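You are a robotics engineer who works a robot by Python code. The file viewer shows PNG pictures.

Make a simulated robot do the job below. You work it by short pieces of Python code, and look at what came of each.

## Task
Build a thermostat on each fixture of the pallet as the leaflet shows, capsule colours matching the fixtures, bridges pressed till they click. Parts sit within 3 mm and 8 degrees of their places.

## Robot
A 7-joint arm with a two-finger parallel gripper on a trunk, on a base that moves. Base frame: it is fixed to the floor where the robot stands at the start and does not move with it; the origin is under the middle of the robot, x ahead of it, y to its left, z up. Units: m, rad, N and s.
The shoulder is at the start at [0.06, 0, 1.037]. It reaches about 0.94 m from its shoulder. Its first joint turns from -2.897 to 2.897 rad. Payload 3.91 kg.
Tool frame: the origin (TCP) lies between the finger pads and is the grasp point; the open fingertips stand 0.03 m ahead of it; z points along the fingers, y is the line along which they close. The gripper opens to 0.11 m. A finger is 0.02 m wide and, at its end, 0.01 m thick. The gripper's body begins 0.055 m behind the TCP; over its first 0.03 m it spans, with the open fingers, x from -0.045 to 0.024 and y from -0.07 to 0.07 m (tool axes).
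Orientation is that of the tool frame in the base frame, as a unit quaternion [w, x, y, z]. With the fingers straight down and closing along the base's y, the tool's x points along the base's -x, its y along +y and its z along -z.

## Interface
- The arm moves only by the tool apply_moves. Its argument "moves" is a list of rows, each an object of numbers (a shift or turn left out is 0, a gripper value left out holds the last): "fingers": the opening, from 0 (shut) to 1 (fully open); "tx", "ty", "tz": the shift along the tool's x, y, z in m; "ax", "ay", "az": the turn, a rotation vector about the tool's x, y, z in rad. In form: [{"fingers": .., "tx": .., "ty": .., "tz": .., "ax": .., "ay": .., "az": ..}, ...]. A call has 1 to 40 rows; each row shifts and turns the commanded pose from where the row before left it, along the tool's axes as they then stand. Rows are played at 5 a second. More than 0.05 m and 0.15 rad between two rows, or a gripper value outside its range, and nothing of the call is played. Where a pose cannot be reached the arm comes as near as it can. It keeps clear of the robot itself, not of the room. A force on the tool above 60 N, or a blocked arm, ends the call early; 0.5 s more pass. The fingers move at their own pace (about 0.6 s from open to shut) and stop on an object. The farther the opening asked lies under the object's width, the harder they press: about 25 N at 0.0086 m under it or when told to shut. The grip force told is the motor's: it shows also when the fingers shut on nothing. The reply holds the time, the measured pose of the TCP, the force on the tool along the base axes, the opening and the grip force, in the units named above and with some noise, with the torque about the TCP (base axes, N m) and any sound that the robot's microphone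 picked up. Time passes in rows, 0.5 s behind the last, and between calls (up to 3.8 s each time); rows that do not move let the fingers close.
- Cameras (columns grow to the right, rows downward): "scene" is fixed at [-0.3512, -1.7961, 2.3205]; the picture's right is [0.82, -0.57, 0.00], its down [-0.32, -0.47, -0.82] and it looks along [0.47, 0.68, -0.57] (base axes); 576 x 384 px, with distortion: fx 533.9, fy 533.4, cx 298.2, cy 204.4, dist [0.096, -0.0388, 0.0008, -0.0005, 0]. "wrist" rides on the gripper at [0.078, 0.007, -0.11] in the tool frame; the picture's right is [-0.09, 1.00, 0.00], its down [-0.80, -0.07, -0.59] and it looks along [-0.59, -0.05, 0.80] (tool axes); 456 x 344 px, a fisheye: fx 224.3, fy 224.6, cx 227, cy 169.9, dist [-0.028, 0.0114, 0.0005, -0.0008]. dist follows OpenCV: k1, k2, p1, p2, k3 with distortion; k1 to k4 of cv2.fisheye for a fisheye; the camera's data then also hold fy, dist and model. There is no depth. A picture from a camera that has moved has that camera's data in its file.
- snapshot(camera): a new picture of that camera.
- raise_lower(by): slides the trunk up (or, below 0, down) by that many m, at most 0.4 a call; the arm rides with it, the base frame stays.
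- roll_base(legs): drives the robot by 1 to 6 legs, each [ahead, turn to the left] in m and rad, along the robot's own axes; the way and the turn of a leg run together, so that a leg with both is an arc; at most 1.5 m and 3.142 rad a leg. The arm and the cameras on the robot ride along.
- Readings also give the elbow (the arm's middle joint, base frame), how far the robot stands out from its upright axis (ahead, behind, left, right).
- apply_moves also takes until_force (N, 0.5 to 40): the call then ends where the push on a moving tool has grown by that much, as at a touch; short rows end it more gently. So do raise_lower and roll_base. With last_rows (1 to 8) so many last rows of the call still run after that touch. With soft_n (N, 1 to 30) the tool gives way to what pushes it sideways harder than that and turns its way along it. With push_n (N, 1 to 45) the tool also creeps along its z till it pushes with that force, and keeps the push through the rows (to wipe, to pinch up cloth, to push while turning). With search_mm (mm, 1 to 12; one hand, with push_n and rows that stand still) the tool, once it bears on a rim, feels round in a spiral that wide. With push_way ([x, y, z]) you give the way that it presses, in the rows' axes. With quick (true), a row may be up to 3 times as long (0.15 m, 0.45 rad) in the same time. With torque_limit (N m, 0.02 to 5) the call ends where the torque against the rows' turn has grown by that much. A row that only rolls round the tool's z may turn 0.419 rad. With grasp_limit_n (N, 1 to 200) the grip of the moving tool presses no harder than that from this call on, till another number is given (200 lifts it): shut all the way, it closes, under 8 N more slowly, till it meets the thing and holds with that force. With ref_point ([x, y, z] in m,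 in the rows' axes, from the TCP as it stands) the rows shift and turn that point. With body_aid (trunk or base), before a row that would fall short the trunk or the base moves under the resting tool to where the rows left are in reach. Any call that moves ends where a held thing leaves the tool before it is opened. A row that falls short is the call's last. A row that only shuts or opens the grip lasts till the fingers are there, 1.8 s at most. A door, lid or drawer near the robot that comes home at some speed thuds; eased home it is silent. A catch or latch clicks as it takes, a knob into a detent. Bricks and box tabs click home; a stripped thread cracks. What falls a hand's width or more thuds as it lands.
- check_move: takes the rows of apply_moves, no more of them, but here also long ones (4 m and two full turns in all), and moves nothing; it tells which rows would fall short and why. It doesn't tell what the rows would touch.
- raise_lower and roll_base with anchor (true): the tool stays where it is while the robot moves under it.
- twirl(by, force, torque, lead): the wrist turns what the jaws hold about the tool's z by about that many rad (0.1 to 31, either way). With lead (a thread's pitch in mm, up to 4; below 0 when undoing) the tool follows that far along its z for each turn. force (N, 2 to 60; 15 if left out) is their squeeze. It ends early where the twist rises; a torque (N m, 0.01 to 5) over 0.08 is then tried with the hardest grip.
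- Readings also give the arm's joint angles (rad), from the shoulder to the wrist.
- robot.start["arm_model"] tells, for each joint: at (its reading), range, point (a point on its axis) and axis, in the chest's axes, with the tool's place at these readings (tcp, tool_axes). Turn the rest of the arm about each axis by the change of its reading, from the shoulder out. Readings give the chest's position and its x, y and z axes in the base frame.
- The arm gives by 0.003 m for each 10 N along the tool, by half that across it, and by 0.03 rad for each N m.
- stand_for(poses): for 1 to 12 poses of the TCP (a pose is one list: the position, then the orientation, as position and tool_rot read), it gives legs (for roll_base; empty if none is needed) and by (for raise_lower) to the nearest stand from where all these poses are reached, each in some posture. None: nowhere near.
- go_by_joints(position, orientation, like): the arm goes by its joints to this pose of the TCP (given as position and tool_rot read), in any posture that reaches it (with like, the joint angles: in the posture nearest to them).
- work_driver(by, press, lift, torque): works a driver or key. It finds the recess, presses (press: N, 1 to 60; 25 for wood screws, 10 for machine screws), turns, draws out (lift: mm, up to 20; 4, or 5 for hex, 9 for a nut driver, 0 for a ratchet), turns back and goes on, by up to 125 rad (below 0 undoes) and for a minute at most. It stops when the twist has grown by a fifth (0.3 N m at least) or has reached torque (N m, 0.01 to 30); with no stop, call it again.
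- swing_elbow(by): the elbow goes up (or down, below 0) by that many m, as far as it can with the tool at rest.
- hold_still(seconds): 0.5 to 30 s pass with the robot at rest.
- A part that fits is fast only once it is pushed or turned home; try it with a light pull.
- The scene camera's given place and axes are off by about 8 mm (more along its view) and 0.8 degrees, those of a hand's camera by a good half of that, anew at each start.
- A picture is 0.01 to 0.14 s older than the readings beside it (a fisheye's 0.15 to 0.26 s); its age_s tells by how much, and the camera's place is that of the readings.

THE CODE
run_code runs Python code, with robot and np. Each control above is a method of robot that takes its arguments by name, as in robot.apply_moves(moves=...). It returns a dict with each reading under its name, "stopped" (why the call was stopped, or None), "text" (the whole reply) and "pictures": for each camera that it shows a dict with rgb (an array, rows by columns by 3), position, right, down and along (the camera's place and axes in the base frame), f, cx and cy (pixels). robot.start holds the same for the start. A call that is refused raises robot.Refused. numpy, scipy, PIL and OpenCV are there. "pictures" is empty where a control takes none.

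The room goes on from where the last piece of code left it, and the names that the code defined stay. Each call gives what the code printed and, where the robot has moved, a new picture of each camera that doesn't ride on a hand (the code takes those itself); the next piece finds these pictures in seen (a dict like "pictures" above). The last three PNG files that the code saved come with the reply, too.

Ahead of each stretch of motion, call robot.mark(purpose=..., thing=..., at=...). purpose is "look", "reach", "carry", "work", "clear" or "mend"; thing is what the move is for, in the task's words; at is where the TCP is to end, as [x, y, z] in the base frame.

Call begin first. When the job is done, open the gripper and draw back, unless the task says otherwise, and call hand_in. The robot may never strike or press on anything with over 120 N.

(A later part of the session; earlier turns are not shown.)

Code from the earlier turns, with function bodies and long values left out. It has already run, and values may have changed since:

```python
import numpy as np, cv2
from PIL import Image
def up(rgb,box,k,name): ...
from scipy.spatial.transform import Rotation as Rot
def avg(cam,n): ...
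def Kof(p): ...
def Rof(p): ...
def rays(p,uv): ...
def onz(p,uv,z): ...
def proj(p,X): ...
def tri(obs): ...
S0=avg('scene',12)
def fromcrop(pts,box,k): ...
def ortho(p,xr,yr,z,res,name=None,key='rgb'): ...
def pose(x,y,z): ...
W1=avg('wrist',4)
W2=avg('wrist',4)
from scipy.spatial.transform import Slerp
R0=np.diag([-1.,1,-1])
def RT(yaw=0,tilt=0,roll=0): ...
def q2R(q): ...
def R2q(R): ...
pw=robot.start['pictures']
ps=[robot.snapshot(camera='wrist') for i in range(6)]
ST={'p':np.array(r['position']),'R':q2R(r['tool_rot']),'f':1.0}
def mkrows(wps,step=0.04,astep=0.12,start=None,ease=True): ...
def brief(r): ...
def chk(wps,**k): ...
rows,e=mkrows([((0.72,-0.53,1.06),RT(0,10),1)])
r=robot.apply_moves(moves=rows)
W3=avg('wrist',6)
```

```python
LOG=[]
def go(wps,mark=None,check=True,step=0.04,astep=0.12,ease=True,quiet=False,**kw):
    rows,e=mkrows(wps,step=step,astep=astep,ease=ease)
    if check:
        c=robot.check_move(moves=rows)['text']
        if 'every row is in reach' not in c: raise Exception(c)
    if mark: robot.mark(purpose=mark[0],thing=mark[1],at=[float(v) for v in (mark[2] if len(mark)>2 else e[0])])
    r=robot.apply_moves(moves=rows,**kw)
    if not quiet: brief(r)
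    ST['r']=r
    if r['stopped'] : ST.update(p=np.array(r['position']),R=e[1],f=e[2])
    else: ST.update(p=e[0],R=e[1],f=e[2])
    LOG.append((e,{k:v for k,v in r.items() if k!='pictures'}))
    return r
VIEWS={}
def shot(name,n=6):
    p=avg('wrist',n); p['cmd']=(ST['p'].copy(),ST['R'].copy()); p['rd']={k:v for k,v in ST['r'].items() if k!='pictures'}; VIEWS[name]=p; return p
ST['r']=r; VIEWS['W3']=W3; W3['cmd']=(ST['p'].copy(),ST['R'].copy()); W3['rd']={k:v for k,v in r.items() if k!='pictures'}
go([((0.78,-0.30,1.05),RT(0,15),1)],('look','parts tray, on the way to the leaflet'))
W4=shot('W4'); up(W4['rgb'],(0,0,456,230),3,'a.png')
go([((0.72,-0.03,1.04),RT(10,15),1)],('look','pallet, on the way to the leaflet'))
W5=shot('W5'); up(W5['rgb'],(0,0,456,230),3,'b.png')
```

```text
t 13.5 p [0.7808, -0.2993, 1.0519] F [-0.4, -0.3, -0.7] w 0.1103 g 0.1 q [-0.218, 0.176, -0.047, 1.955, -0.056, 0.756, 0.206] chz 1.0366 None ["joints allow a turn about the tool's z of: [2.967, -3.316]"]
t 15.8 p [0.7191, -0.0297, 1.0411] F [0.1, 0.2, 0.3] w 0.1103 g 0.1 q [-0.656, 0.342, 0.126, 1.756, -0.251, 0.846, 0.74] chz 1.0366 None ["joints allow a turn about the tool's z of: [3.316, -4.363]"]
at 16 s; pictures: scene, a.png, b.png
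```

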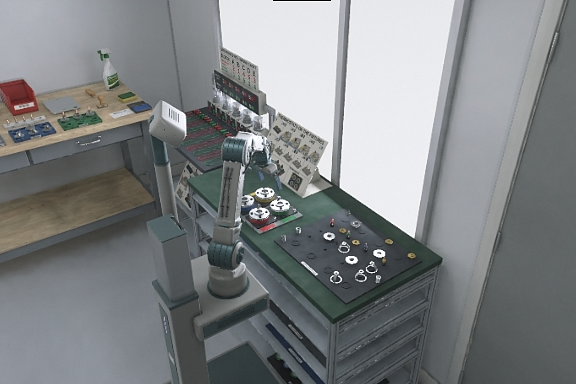

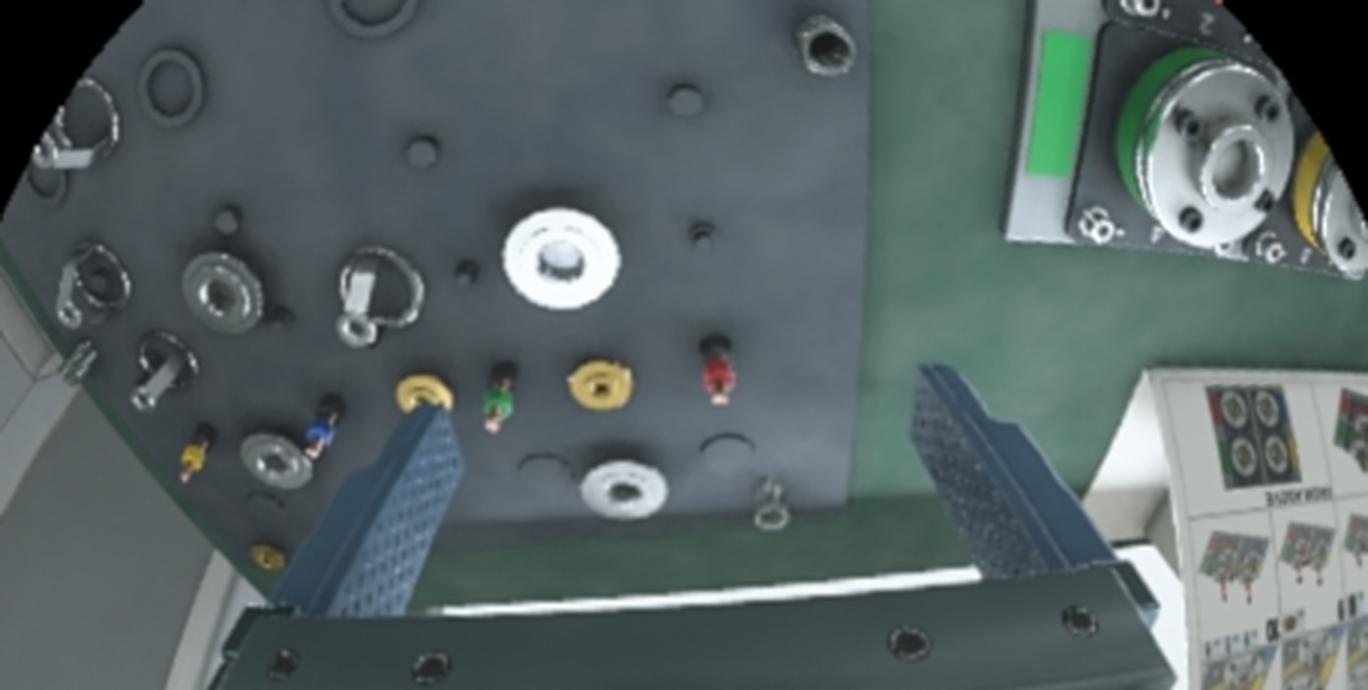

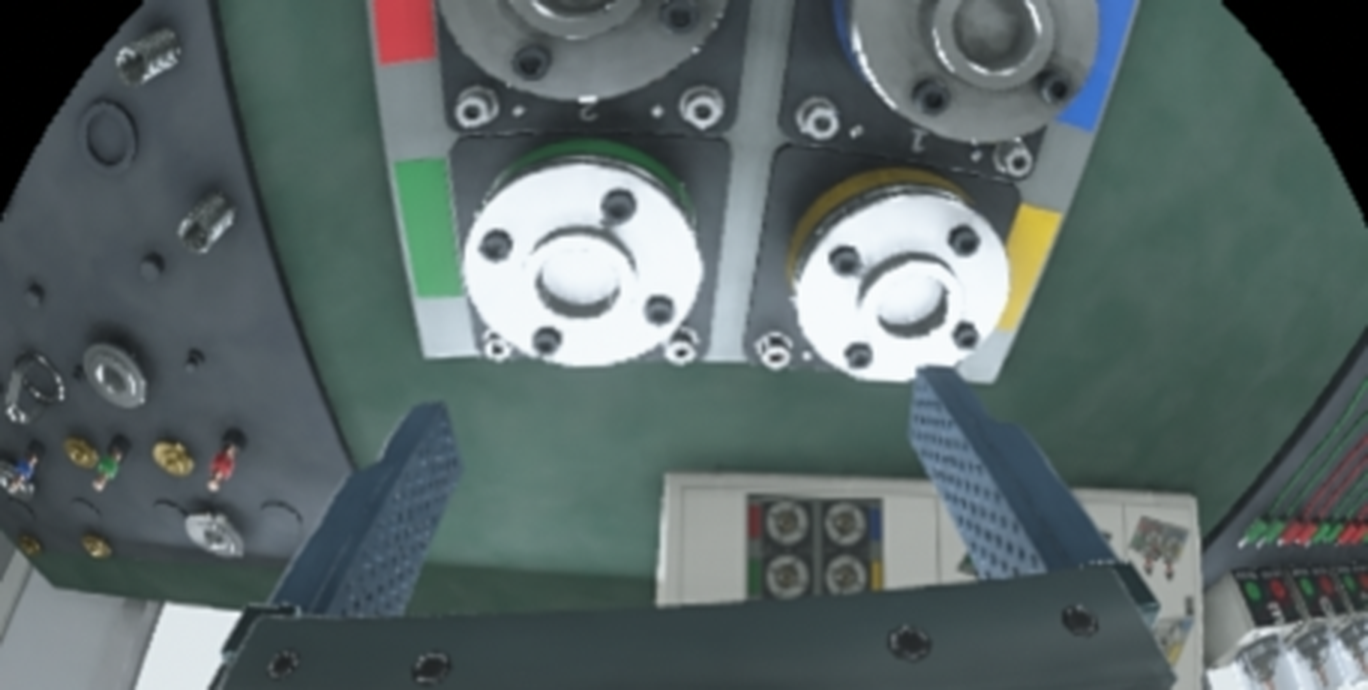

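```python
c3=lambda u,v:((u+.5)/3-.5,(v+.5)/3-.5)
print('leaf BR',tri([(W4,c3(1147,370)),(W5,c3(665,474)),(W3,c3(1305,452))]))
print('pallet corner',tri([(W4,c3(1007,239)),(W5,c3(424,357)),(W3,c3(1257,369))]))
print('dot',tri([(W4,c3(686,99)),(W5,c3(152,264)),(W3,c3(1128,262))]))
print('leaf BL',onz(W5,[c3(1196,495)],0.85))
print('leaf TR',tri([(S0,fromcrop([(785,372)],(250,105),10)[0]),(W2,(421,291))]))
up(W4['rgb'],(330,100,456,344),4,'a.png');up(W5['rgb'],(0,0,456,344),2,'b.png')
```

```text
leaf BR (array([ 0.91  , -0.0199,  0.8665]), [array([-0.3,  0.2]), array([0.1, 0.7]), array([ 0.1, -0.6])])
pallet corner (array([ 0.8232, -0.1472,  0.8713]), [array([-0.9,  0.5]), array([0.3, 1.1]), array([ 0.4, -1.1])])
dot (array([ 0.7537, -0.2941,  0.873 ]), [array([-1.2,  0.4]), array([0.6, 1.7]), array([ 0.5, -2. ])])
leaf BL [[0.915  0.4261 0.85  ]]
leaf TR (array([ 1.0668, -0.0047,  1.1176]), [array([-0.8, -0.4]), array([-1. ,  0.2])])
at 16 s; pictures: a.png, b.png
```

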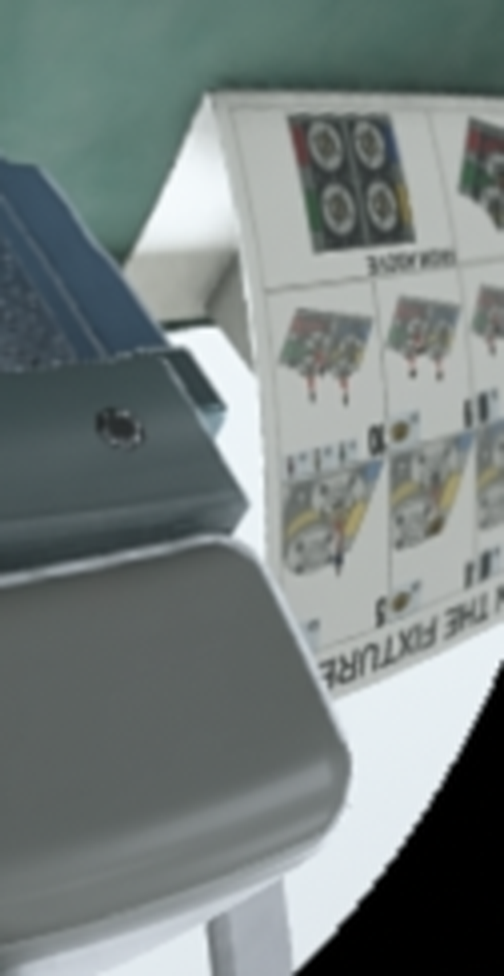

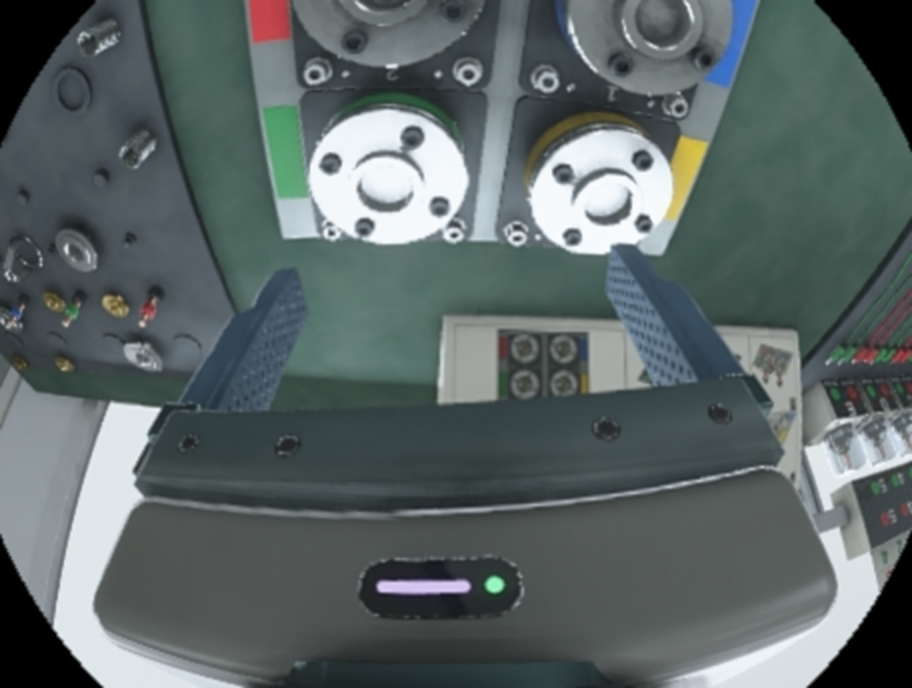

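```python
CT=np.array([0.078,0.007,-0.11])
def fromcam(c,R): return np.array(c)-R@CT
nL=np.array([-0.866,0,0.5]); oL=np.array([0.91,-0.02,0.866])
R=RT(12,48); p=fromcam((0.815,0.075,1.115),R)
for s in(-1,1): print(((p+R@[0,0.065*s,0.03])-oL)@nL, ((p+R@[-0.045,0.07*s,-0.055])-oL)@nL)
go([(p,R,1)],('look','leaflet'))
L1=shot('L1',12)
def leaf(p,name,yr=(-0.03,0.42),sr=(-0.01,0.31),res=0.0003,o=oL,key='rgbf'):
    ys=np.arange(yr[1],yr[0],-res); ss=np.arange(sr[1],sr[0],-res); Y,S=np.meshgrid(ys,ss)
    X=np.c_[o[0]+0.5*S.ravel(),Y.ravel(),o[2]+0.866*S.ravel()]
    uv=proj(p,X).astype(np.float32)
    im=cv2.remap(p[key],uv[:,0].reshape(Y.shape),uv[:,1].reshape(Y.shape),cv2.INTER_LANCZOS4)
    im=im+1.0*(im-cv2.GaussianBlur(im,(0,0),0.0012/res))
    Image.fromarray(np.clip(im,0,255).astype(np.uint8)).save(name)
leaf(L1,'a.png'); up(L1['rgb'][::-1,::-1],(0,114,456,344),3,'b.png')
```

```text
0.043609054063227695 0.1158689108469945
0.06701575221549104 0.14107612424173968
t 17.9 p [0.947, 0.0949, 1.1018] F [0.4, 0.5, -0.4] w 0.1103 g 0.0 q [-0.763, 0.803, -0.058, 0.977, -0.559, 0.679, 0.84] chz 1.0366 None ["joints allow a turn about the tool's z of: [2.793, -4.014]"]
at 18 s; pictures: scene, a.png, b.png
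```

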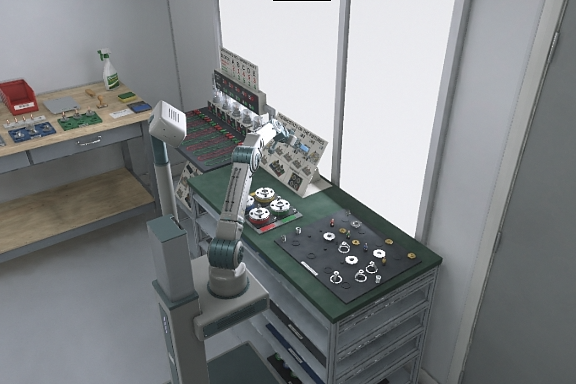

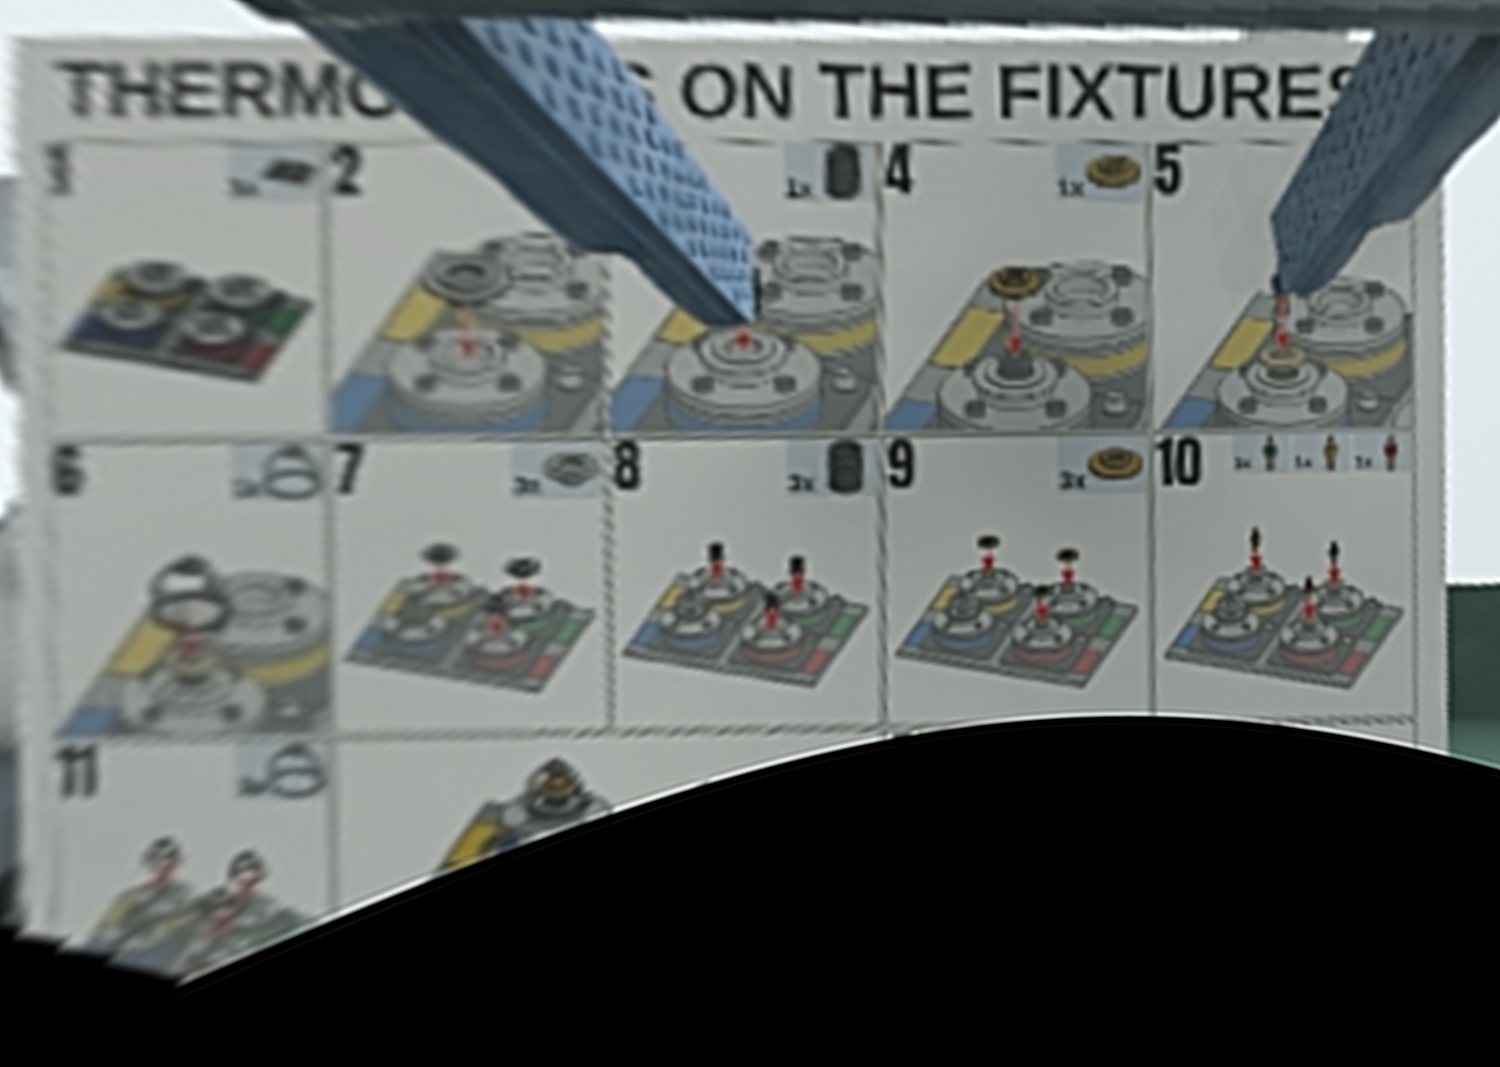

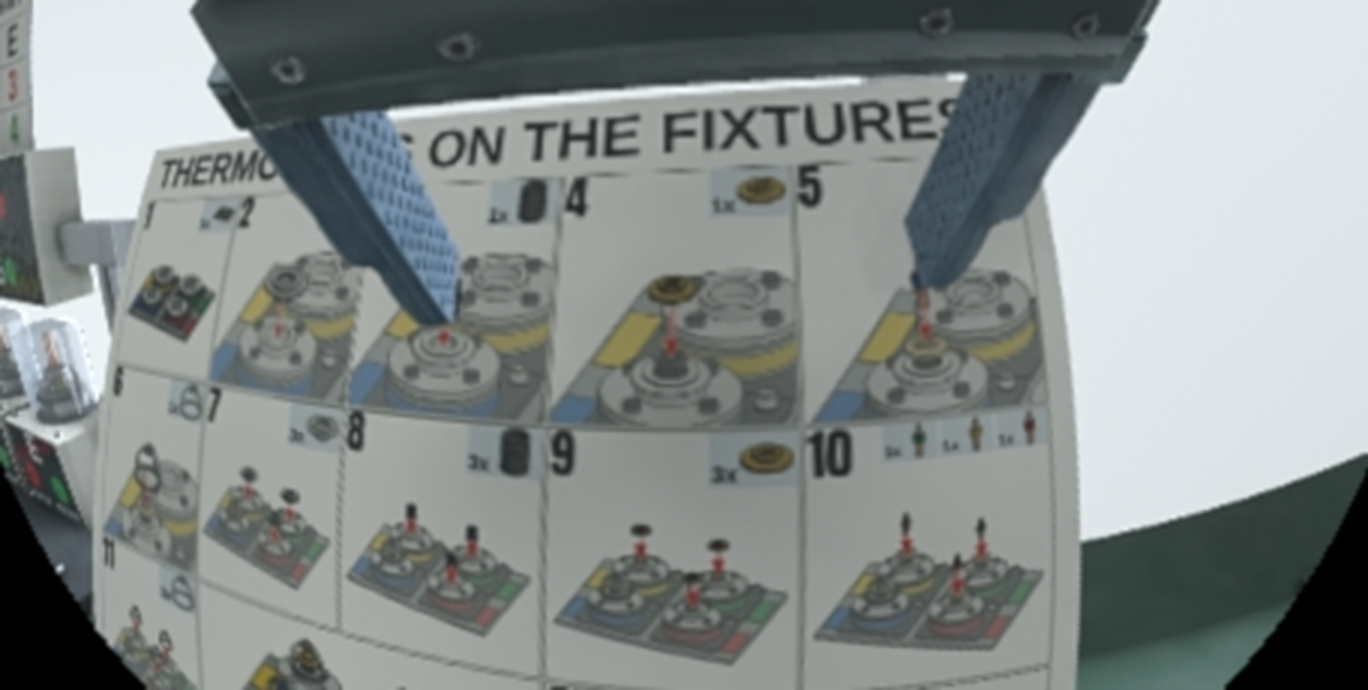

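```python
leaf(W5,'a.png',yr=(-0.03,0.30),sr=(-0.01,0.11),res=0.00022)
leaf(L1,'b.png',yr=(-0.02,0.16),sr=(0.165,0.28),res=0.00012)
leaf(L1,'c.png',yr=(0.22,0.42),sr=(0.07,0.28),res=0.00018)
```

```text
at 18 s; pictures: a.png, b.png, c.png
```

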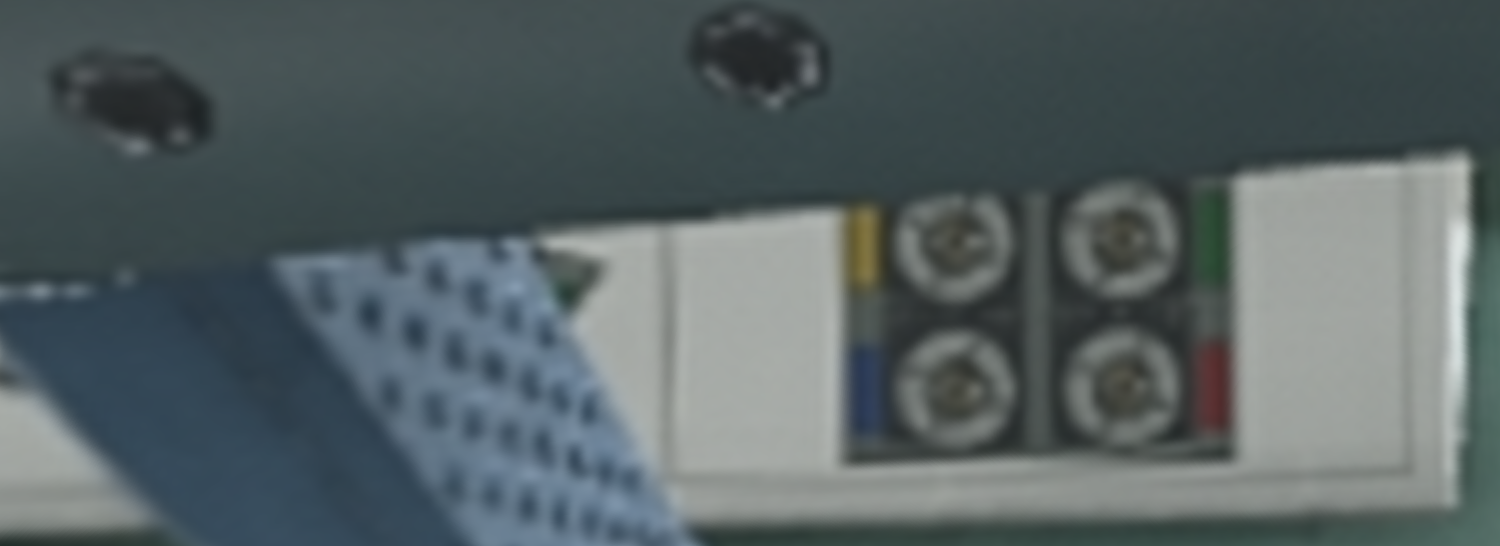

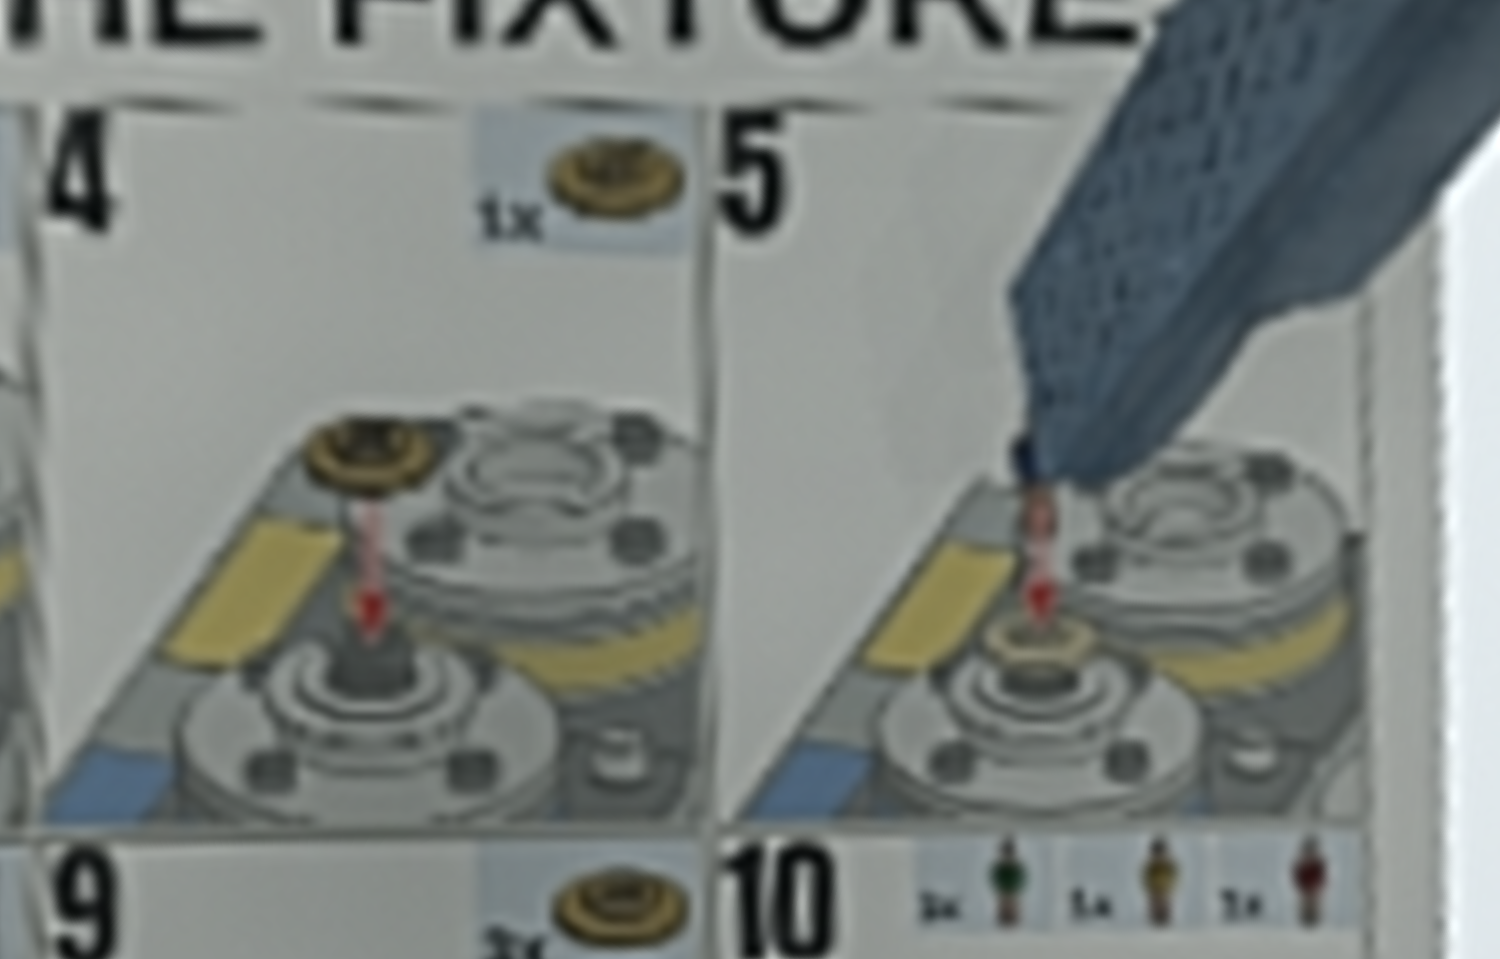

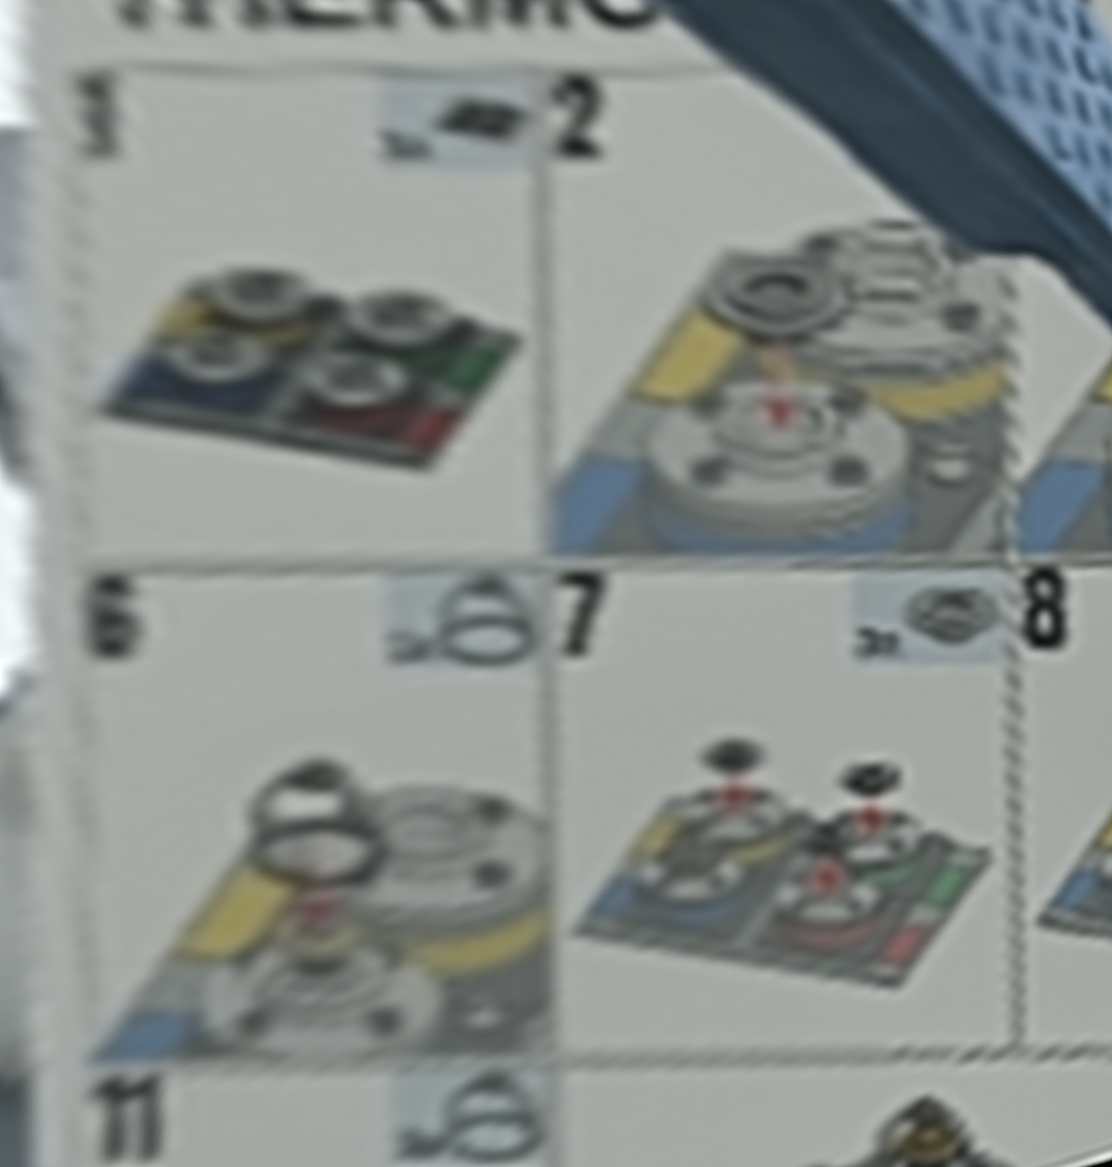

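```python
R=RT(8,45); p=fromcam((0.775,0.10,1.035),R)
for s in(-1,1): print(((p+R@[0,0.065*s,0.03])-oL)@nL, ((p+R@[-0.045,0.07*s,-0.055])-oL)@nL)
go([(p,R,1)],('look','leaflet'))
L2=shot('L2',16)
leaf(L2,'a.png',yr=(0.02,0.13),sr=(0.0,0.10),res=0.0001)
leaf(L2,'b.png',yr=(0.15,0.32),sr=(0.0,0.10),res=0.00012)
leaf(L2,'c.png')
```

```text
0.038617840961336455 0.10823296544631757
0.054285948667420605 0.1251063122067159
t 19.2 p [0.9097, 0.1135, 1.0125] F [-0.6, 0.1, 0.0] w 0.1103 g 0.0 q [-0.894, 0.85, -0.173, 1.131, -0.604, 0.611, 1.08] chz 1.0366 None ["joints allow a turn about the tool's z of: [2.793, -4.363]"]
at 19 s; pictures: scene, a.png, b.png, c.png
```

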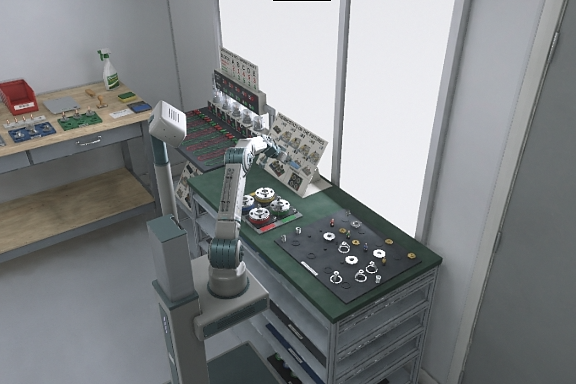

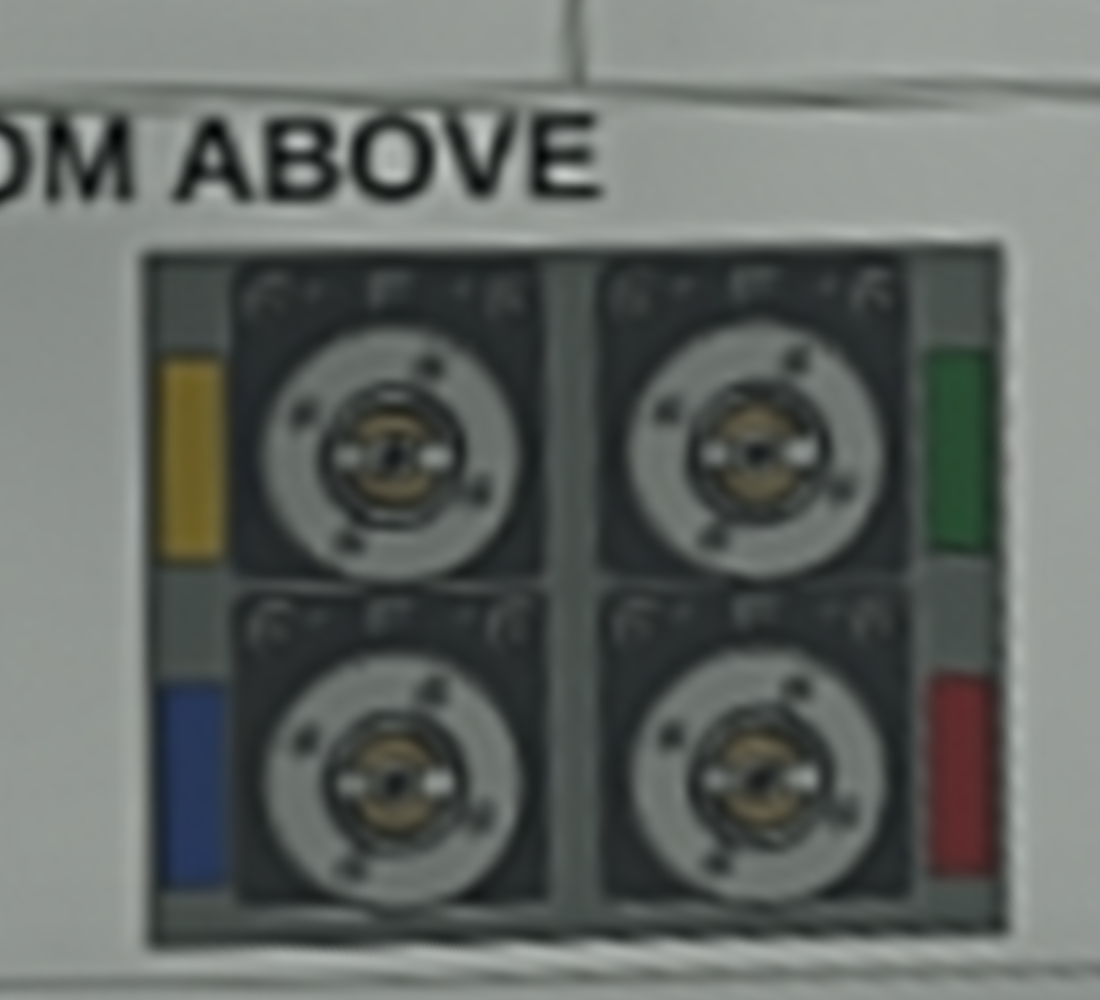

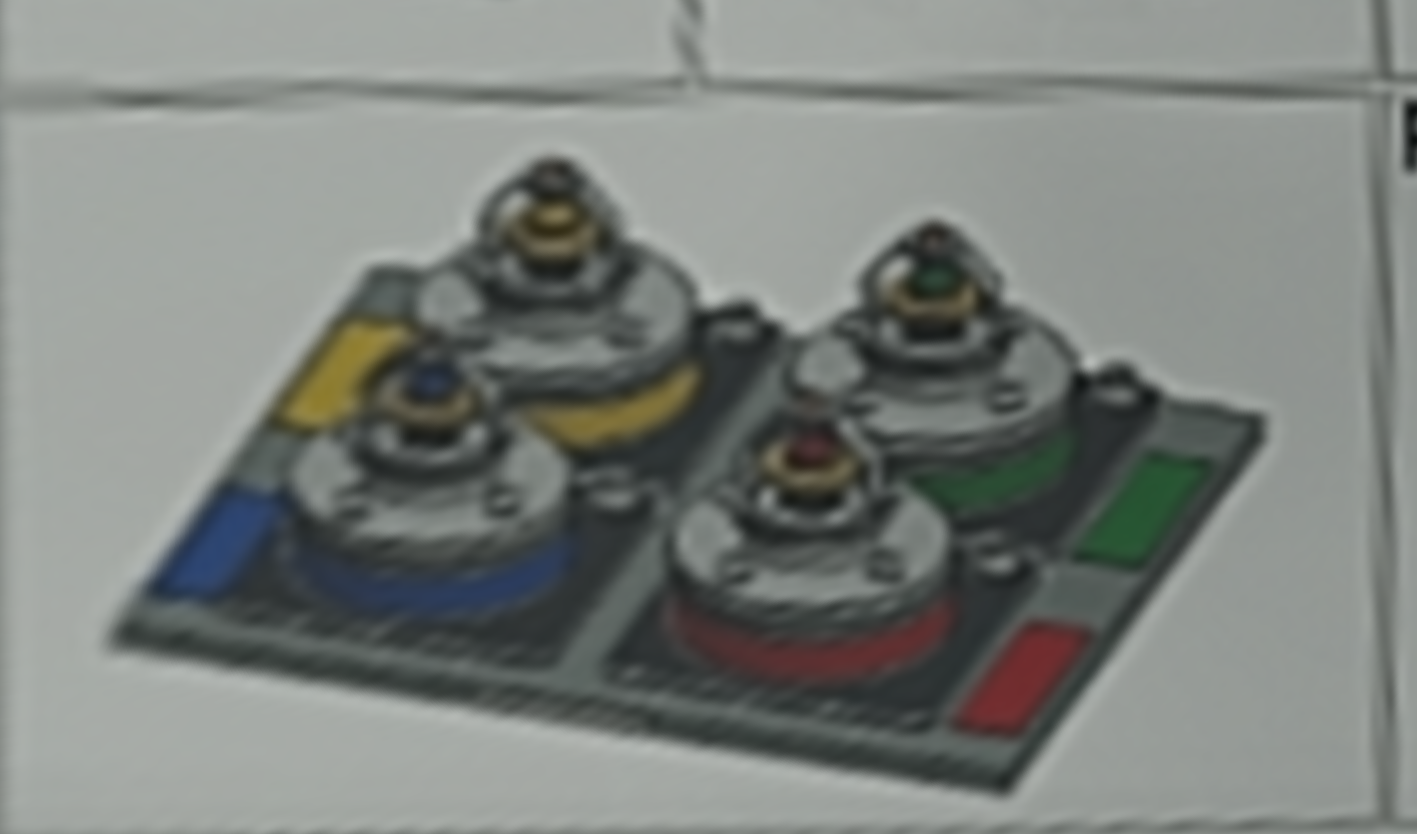

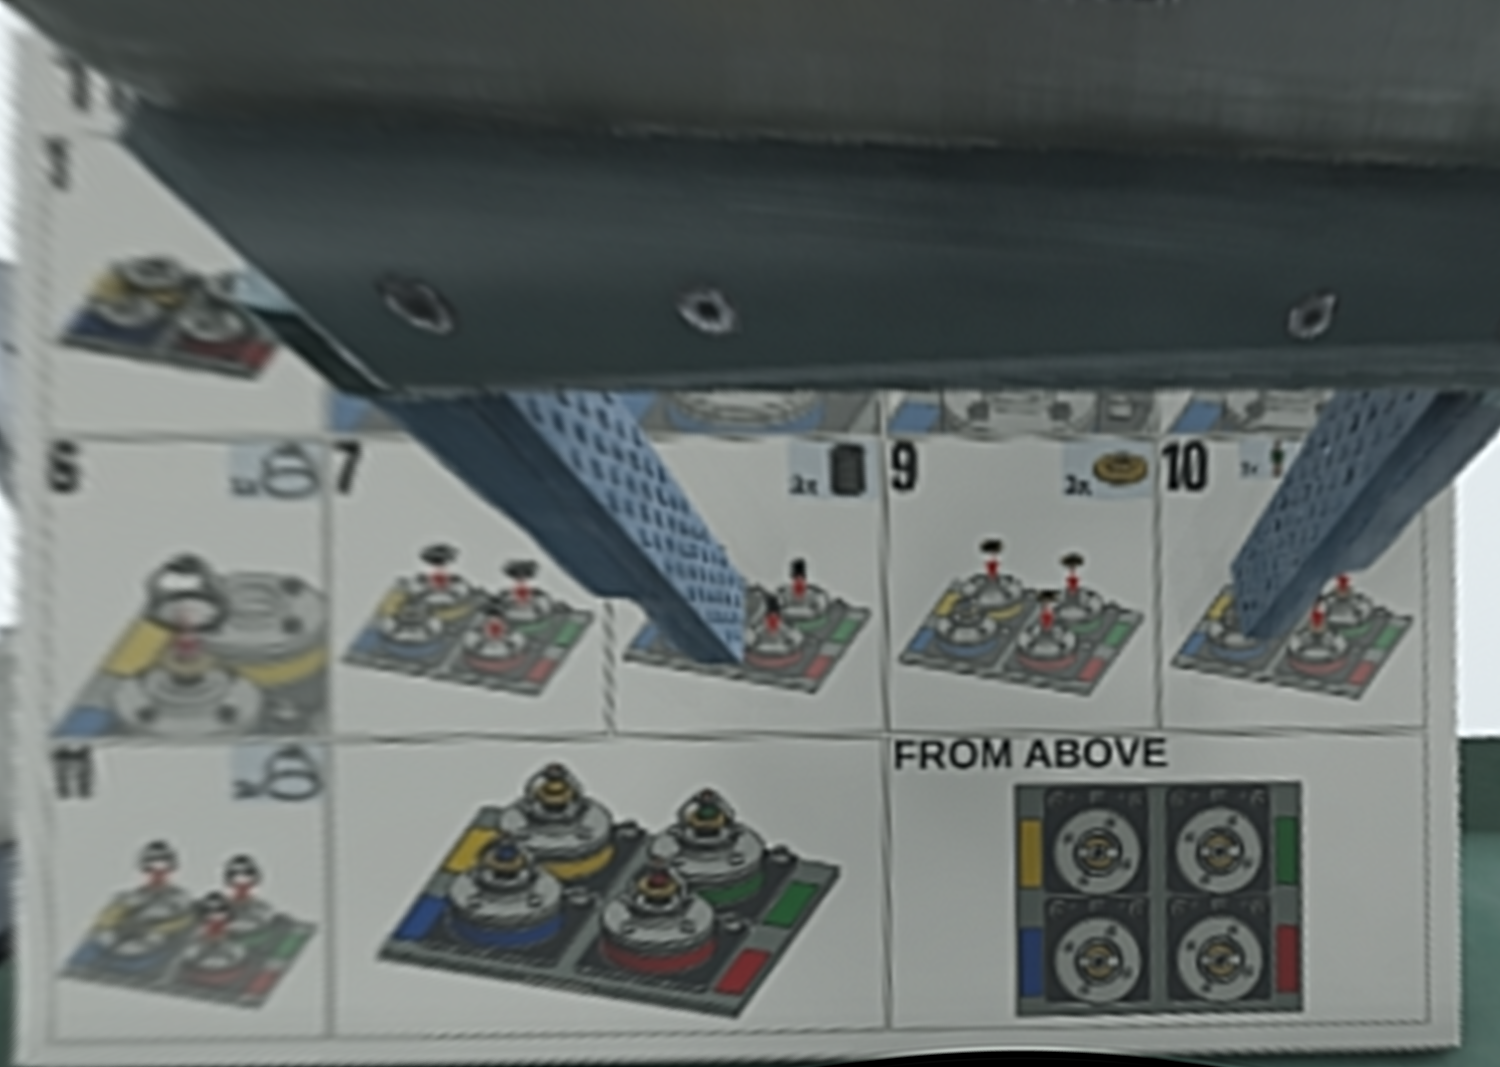

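```python
# nominal hand-eye from pictures
HE=[]
for n,v in VIEWS.items():
    Rt=q2R(v['rd']['tool_rot']); pt=np.array(v['rd']['position'])
    HE.append((Rt.T@(v['position']-pt),Rt.T@Rof(v)))
    print(n,HE[-1][0],Rot.from_matrix(HE[-1][1]).as_rotvec(),(pt-v['cmd'][0])*1000,Rot.from_matrix(Rt@v['cmd'][1].T).as_rotvec(degrees=True))
c0=np.mean([h[0] for h in HE],0); Rc0=Rot.from_matrix([h[1] for h in HE]).mean().as_matrix()
def camat(p,R,c=None,Rc=None,base=W3):
    c=CAL['c'] if c is None else c; Rc=CAL['R'] if Rc is None else Rc
    d={k:base[k] for k in('f','fy','cx','cy','dist','model')}; M=R@Rc
    d.update(position=np.array(p)+R@c,right=M[:,0],down=M[:,1],along=M[:,2]); return d
CAL=dict(c=c0,R=Rc0)
tc=camat(np.zeros(3),np.eye(3))
def crop(img,box,k,pts=None,lines=None,gain=1.0,gam=1.0):
    x0,y0,x1,y1=[int(v) for v in box]
    M=np.array([[k,0,(0.5-x0)*k-0.5],[0,k,(0.5-y0)*k-0.5]],float)
    im=cv2.warpAffine(img.astype(np.float32),M,(int((x1-x0)*k),int((y1-y0)*k)),flags=cv2.INTER_CUBIC)
    im=np.clip(255*(np.clip(im*gain,0,255)/255)**gam,0,255).astype(np.uint8).copy()
    T=lambda q:((np.array(q)+0.5-[x0,y0])*k-0.5)
    for q in (pts if pts is not None else []): cv2.circle(im,tuple(np.round(T(q)*16).astype(int)),32,(255,0,0),-1,cv2.LINE_AA,4)
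    for l in (lines or []):
        col=(255,0,0)
        if isinstance(l,tuple): l,col=l
        cv2.polylines(im,[np.round(T(l)*16).astype(np.int32)],False,col,1,cv2.LINE_AA,4)
    return im
def save(im,n): Image.fromarray(im).save(n)
def fingerlines(tc,w=0.11):
    L=[]
    for s in(-1,1):
        y=s*w/2;y2=s*(w/2+0.01)
        L.append(proj(tc,[(0.01,y,-0.03),(0.01,y,0),(0.01,y,0.03),(-0.01,y,0.03),(-0.01,y,0),(-0.01,y,-0.03)]))
        L.append(proj(tc,[(0.01,y,0.03),(0.01,y2,0.03),(0.01,y2,0.0)]))
    return L
im=L1['rgbf']
save(np.hstack([crop(W1['rgbf'],(85,115,175,215),8,lines=fingerlines(tc)),crop(W1['rgbf'],(290,105,380,205),8,lines=fingerlines(tc))]),'a.png')
save(np.hstack([crop(L1['rgbf'],(85,115,175,215),8,gam=0.7),crop(L1['rgbf'],(290,105,380,205),8,gam=0.7)]),'b.png')
```

```text
W3 [ 0.0772  0.0085 -0.1096] [-0.4829 -0.5278  1.5971] [-0.6 -0.2  0.8] [-0.1042 -0.0983 -0.1242]
W4 [ 0.0781  0.0062 -0.1105] [-0.4804 -0.5259  1.5981] [0.8 0.7 1.9] [-0.2122  0.0681 -0.1435]
W5 [ 0.0779  0.0064 -0.1113] [-0.4823 -0.5269  1.5971] [-0.9  0.3  1.1] [-0.1453  0.1096 -0.182 ]
L1 [ 0.0771  0.0088 -0.1088] [-0.4815 -0.5267  1.5956] [-0.4666 -1.1003  2.4391] [ 0.1854 -0.0576  0.0212]
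L2 [ 0.0788  0.0077 -0.1116] [-0.4772 -0.5281  1.5962] [2.0834 1.9308 0.1274] [ 0.0192 -0.1588  0.0726]
at 19 s; pictures: a.png, b.png
```

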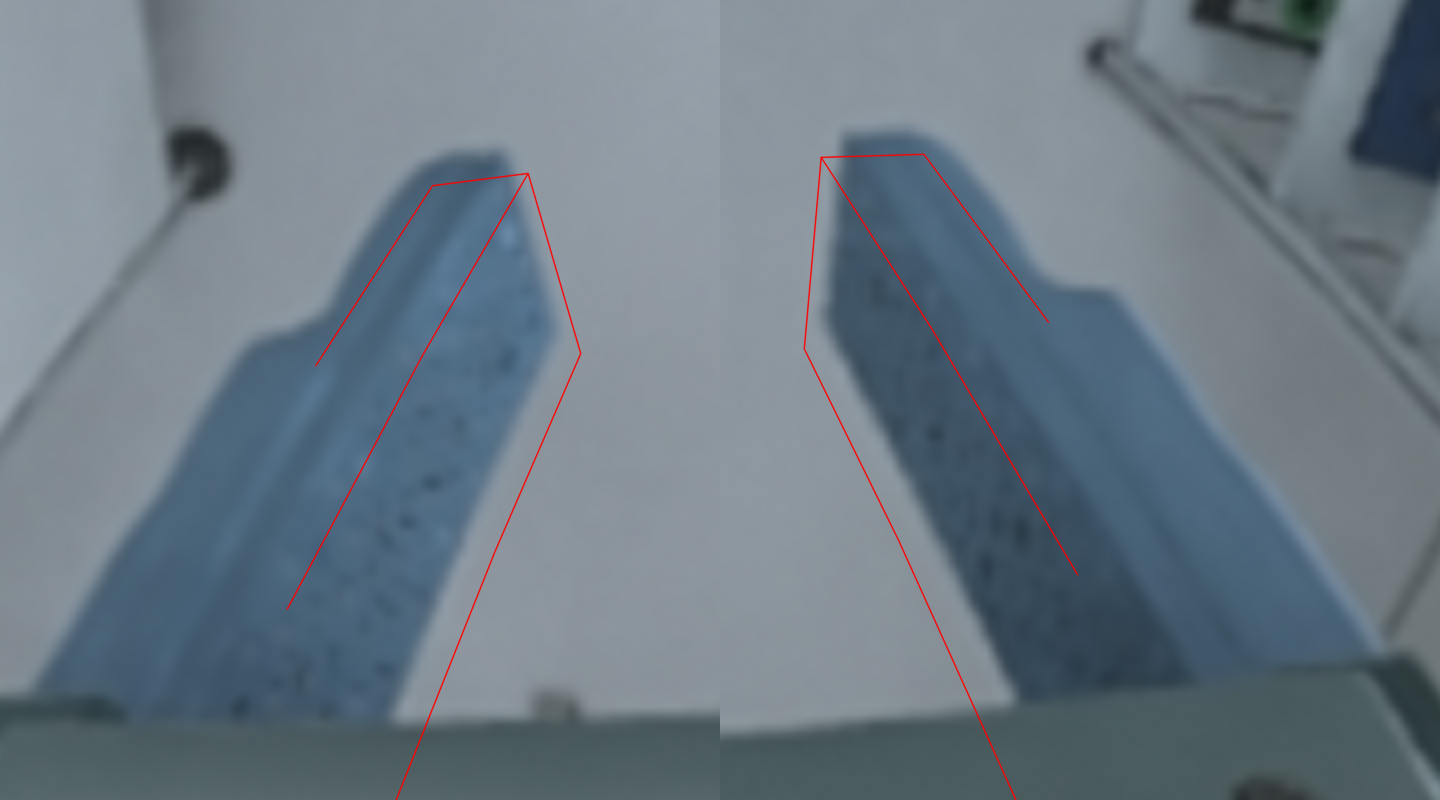

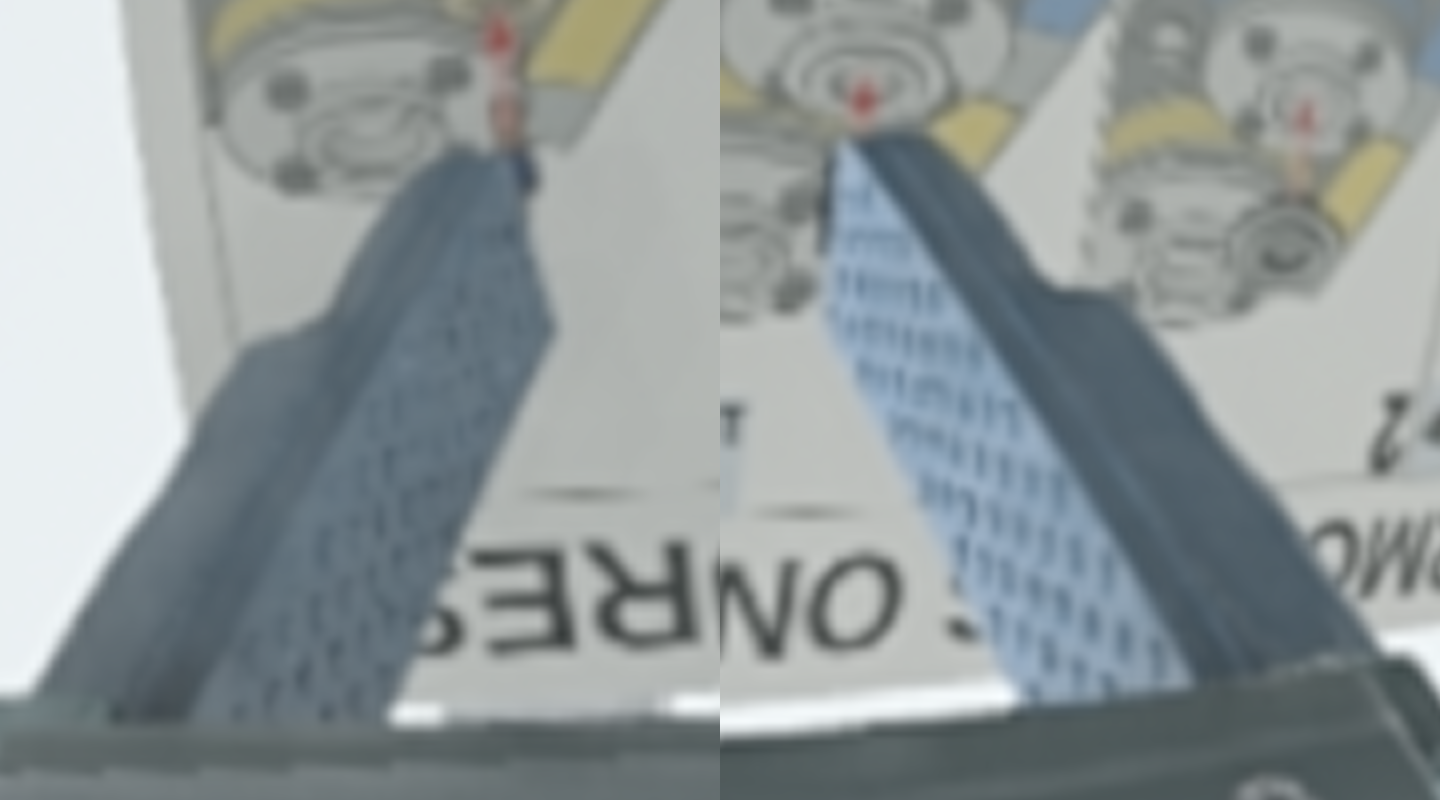

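```python
AM=robot.start['arm_model']
def fk(rd,q=None):
    q=np.array(rd['joint angles'] if q is None else q); M=np.eye(4)
    for i in range(7):
        a=np.array(AM['axis'][i]);a=a/np.linalg.norm(a);pt=np.array(AM['point'][i]);Ri=Rot.from_rotvec(a*(q[i]-AM['at'][i])).as_matrix()
        T=np.eye(4);T[:3,:3]=Ri;T[:3,3]=pt-Ri@pt;M=M@T
    p=M[:3,:3]@AM['tcp']+M[:3,3];R=M[:3,:3]@np.array(AM['tool_axes']).T
    C=np.array(rd['chest axes']).T
    return C@p+rd['chest position'],C@R
for n,v in VIEWS.items():
    Rt=Rof(v)@Rc0.T; pt=v['position']-Rt@c0; pf,Rf=fk(v['rd'])
    print(n,'cam-cmd',(pt-v['cmd'][0])*1000,Rot.from_matrix(Rt@v['cmd'][1].T).as_rotvec(degrees=True),'fk-cmd',(pf-v['cmd'][0])*1000,Rot.from_matrix(Rf@v['cmd'][1].T).as_rotvec(degrees=True),v['rd']['chest position'])
ims=[ortho(v,(0.58,1.07),(-0.72,-0.18),0.87,0.0007) for v in (W3,W4)]
save(np.hstack(ims),'a.png')
ims=[ortho(v,(0.58,1.07),(-0.72,-0.18),0.87,0.0007) for v in (W5,W2)]
save(np.hstack(ims),'b.png')
```

```text
W3 cam-cmd [0.3138 0.853  0.3655] [-0.0516 -0.1981 -0.1349] fk-cmd [0.7256 1.1143 1.8102] [-0.0726 -0.2389 -0.005 ] [0.2544, -0.3692, 1.0366]
W4 cam-cmd [ 0.4139 -0.5934  1.826 ] [-0.1537  0.1293 -0.18  ] fk-cmd [1.3455 1.026  2.1674] [-0.1992  0.1185 -0.1977] [0.2545, -0.3691, 1.0366]
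W5 cam-cmd [-1.0159 -0.7277  2.0901] [-0.0784  0.0745 -0.167 ] fk-cmd [-0.1814 -0.3088  1.3592] [-0.1588  0.1505 -0.1222] [0.2544, -0.3691, 1.0366]
L1 cam-cmd [0.8524 0.6325 1.9644] [ 0.1424 -0.0816  0.0801] fk-cmd [ 0.449  -0.2232  1.8399] [ 0.0791 -0.1226  0.0067] [0.2545, -0.3691, 1.0366]
L2 cam-cmd [0.5446 1.5253 0.0749] [-0.112  -0.0775 -0.0508] fk-cmd [1.3085 1.0403 0.5974] [-0.1042 -0.032  -0.0956] [0.2545, -0.3691, 1.0366]
at 19 s; pictures: a.png, b.png
```

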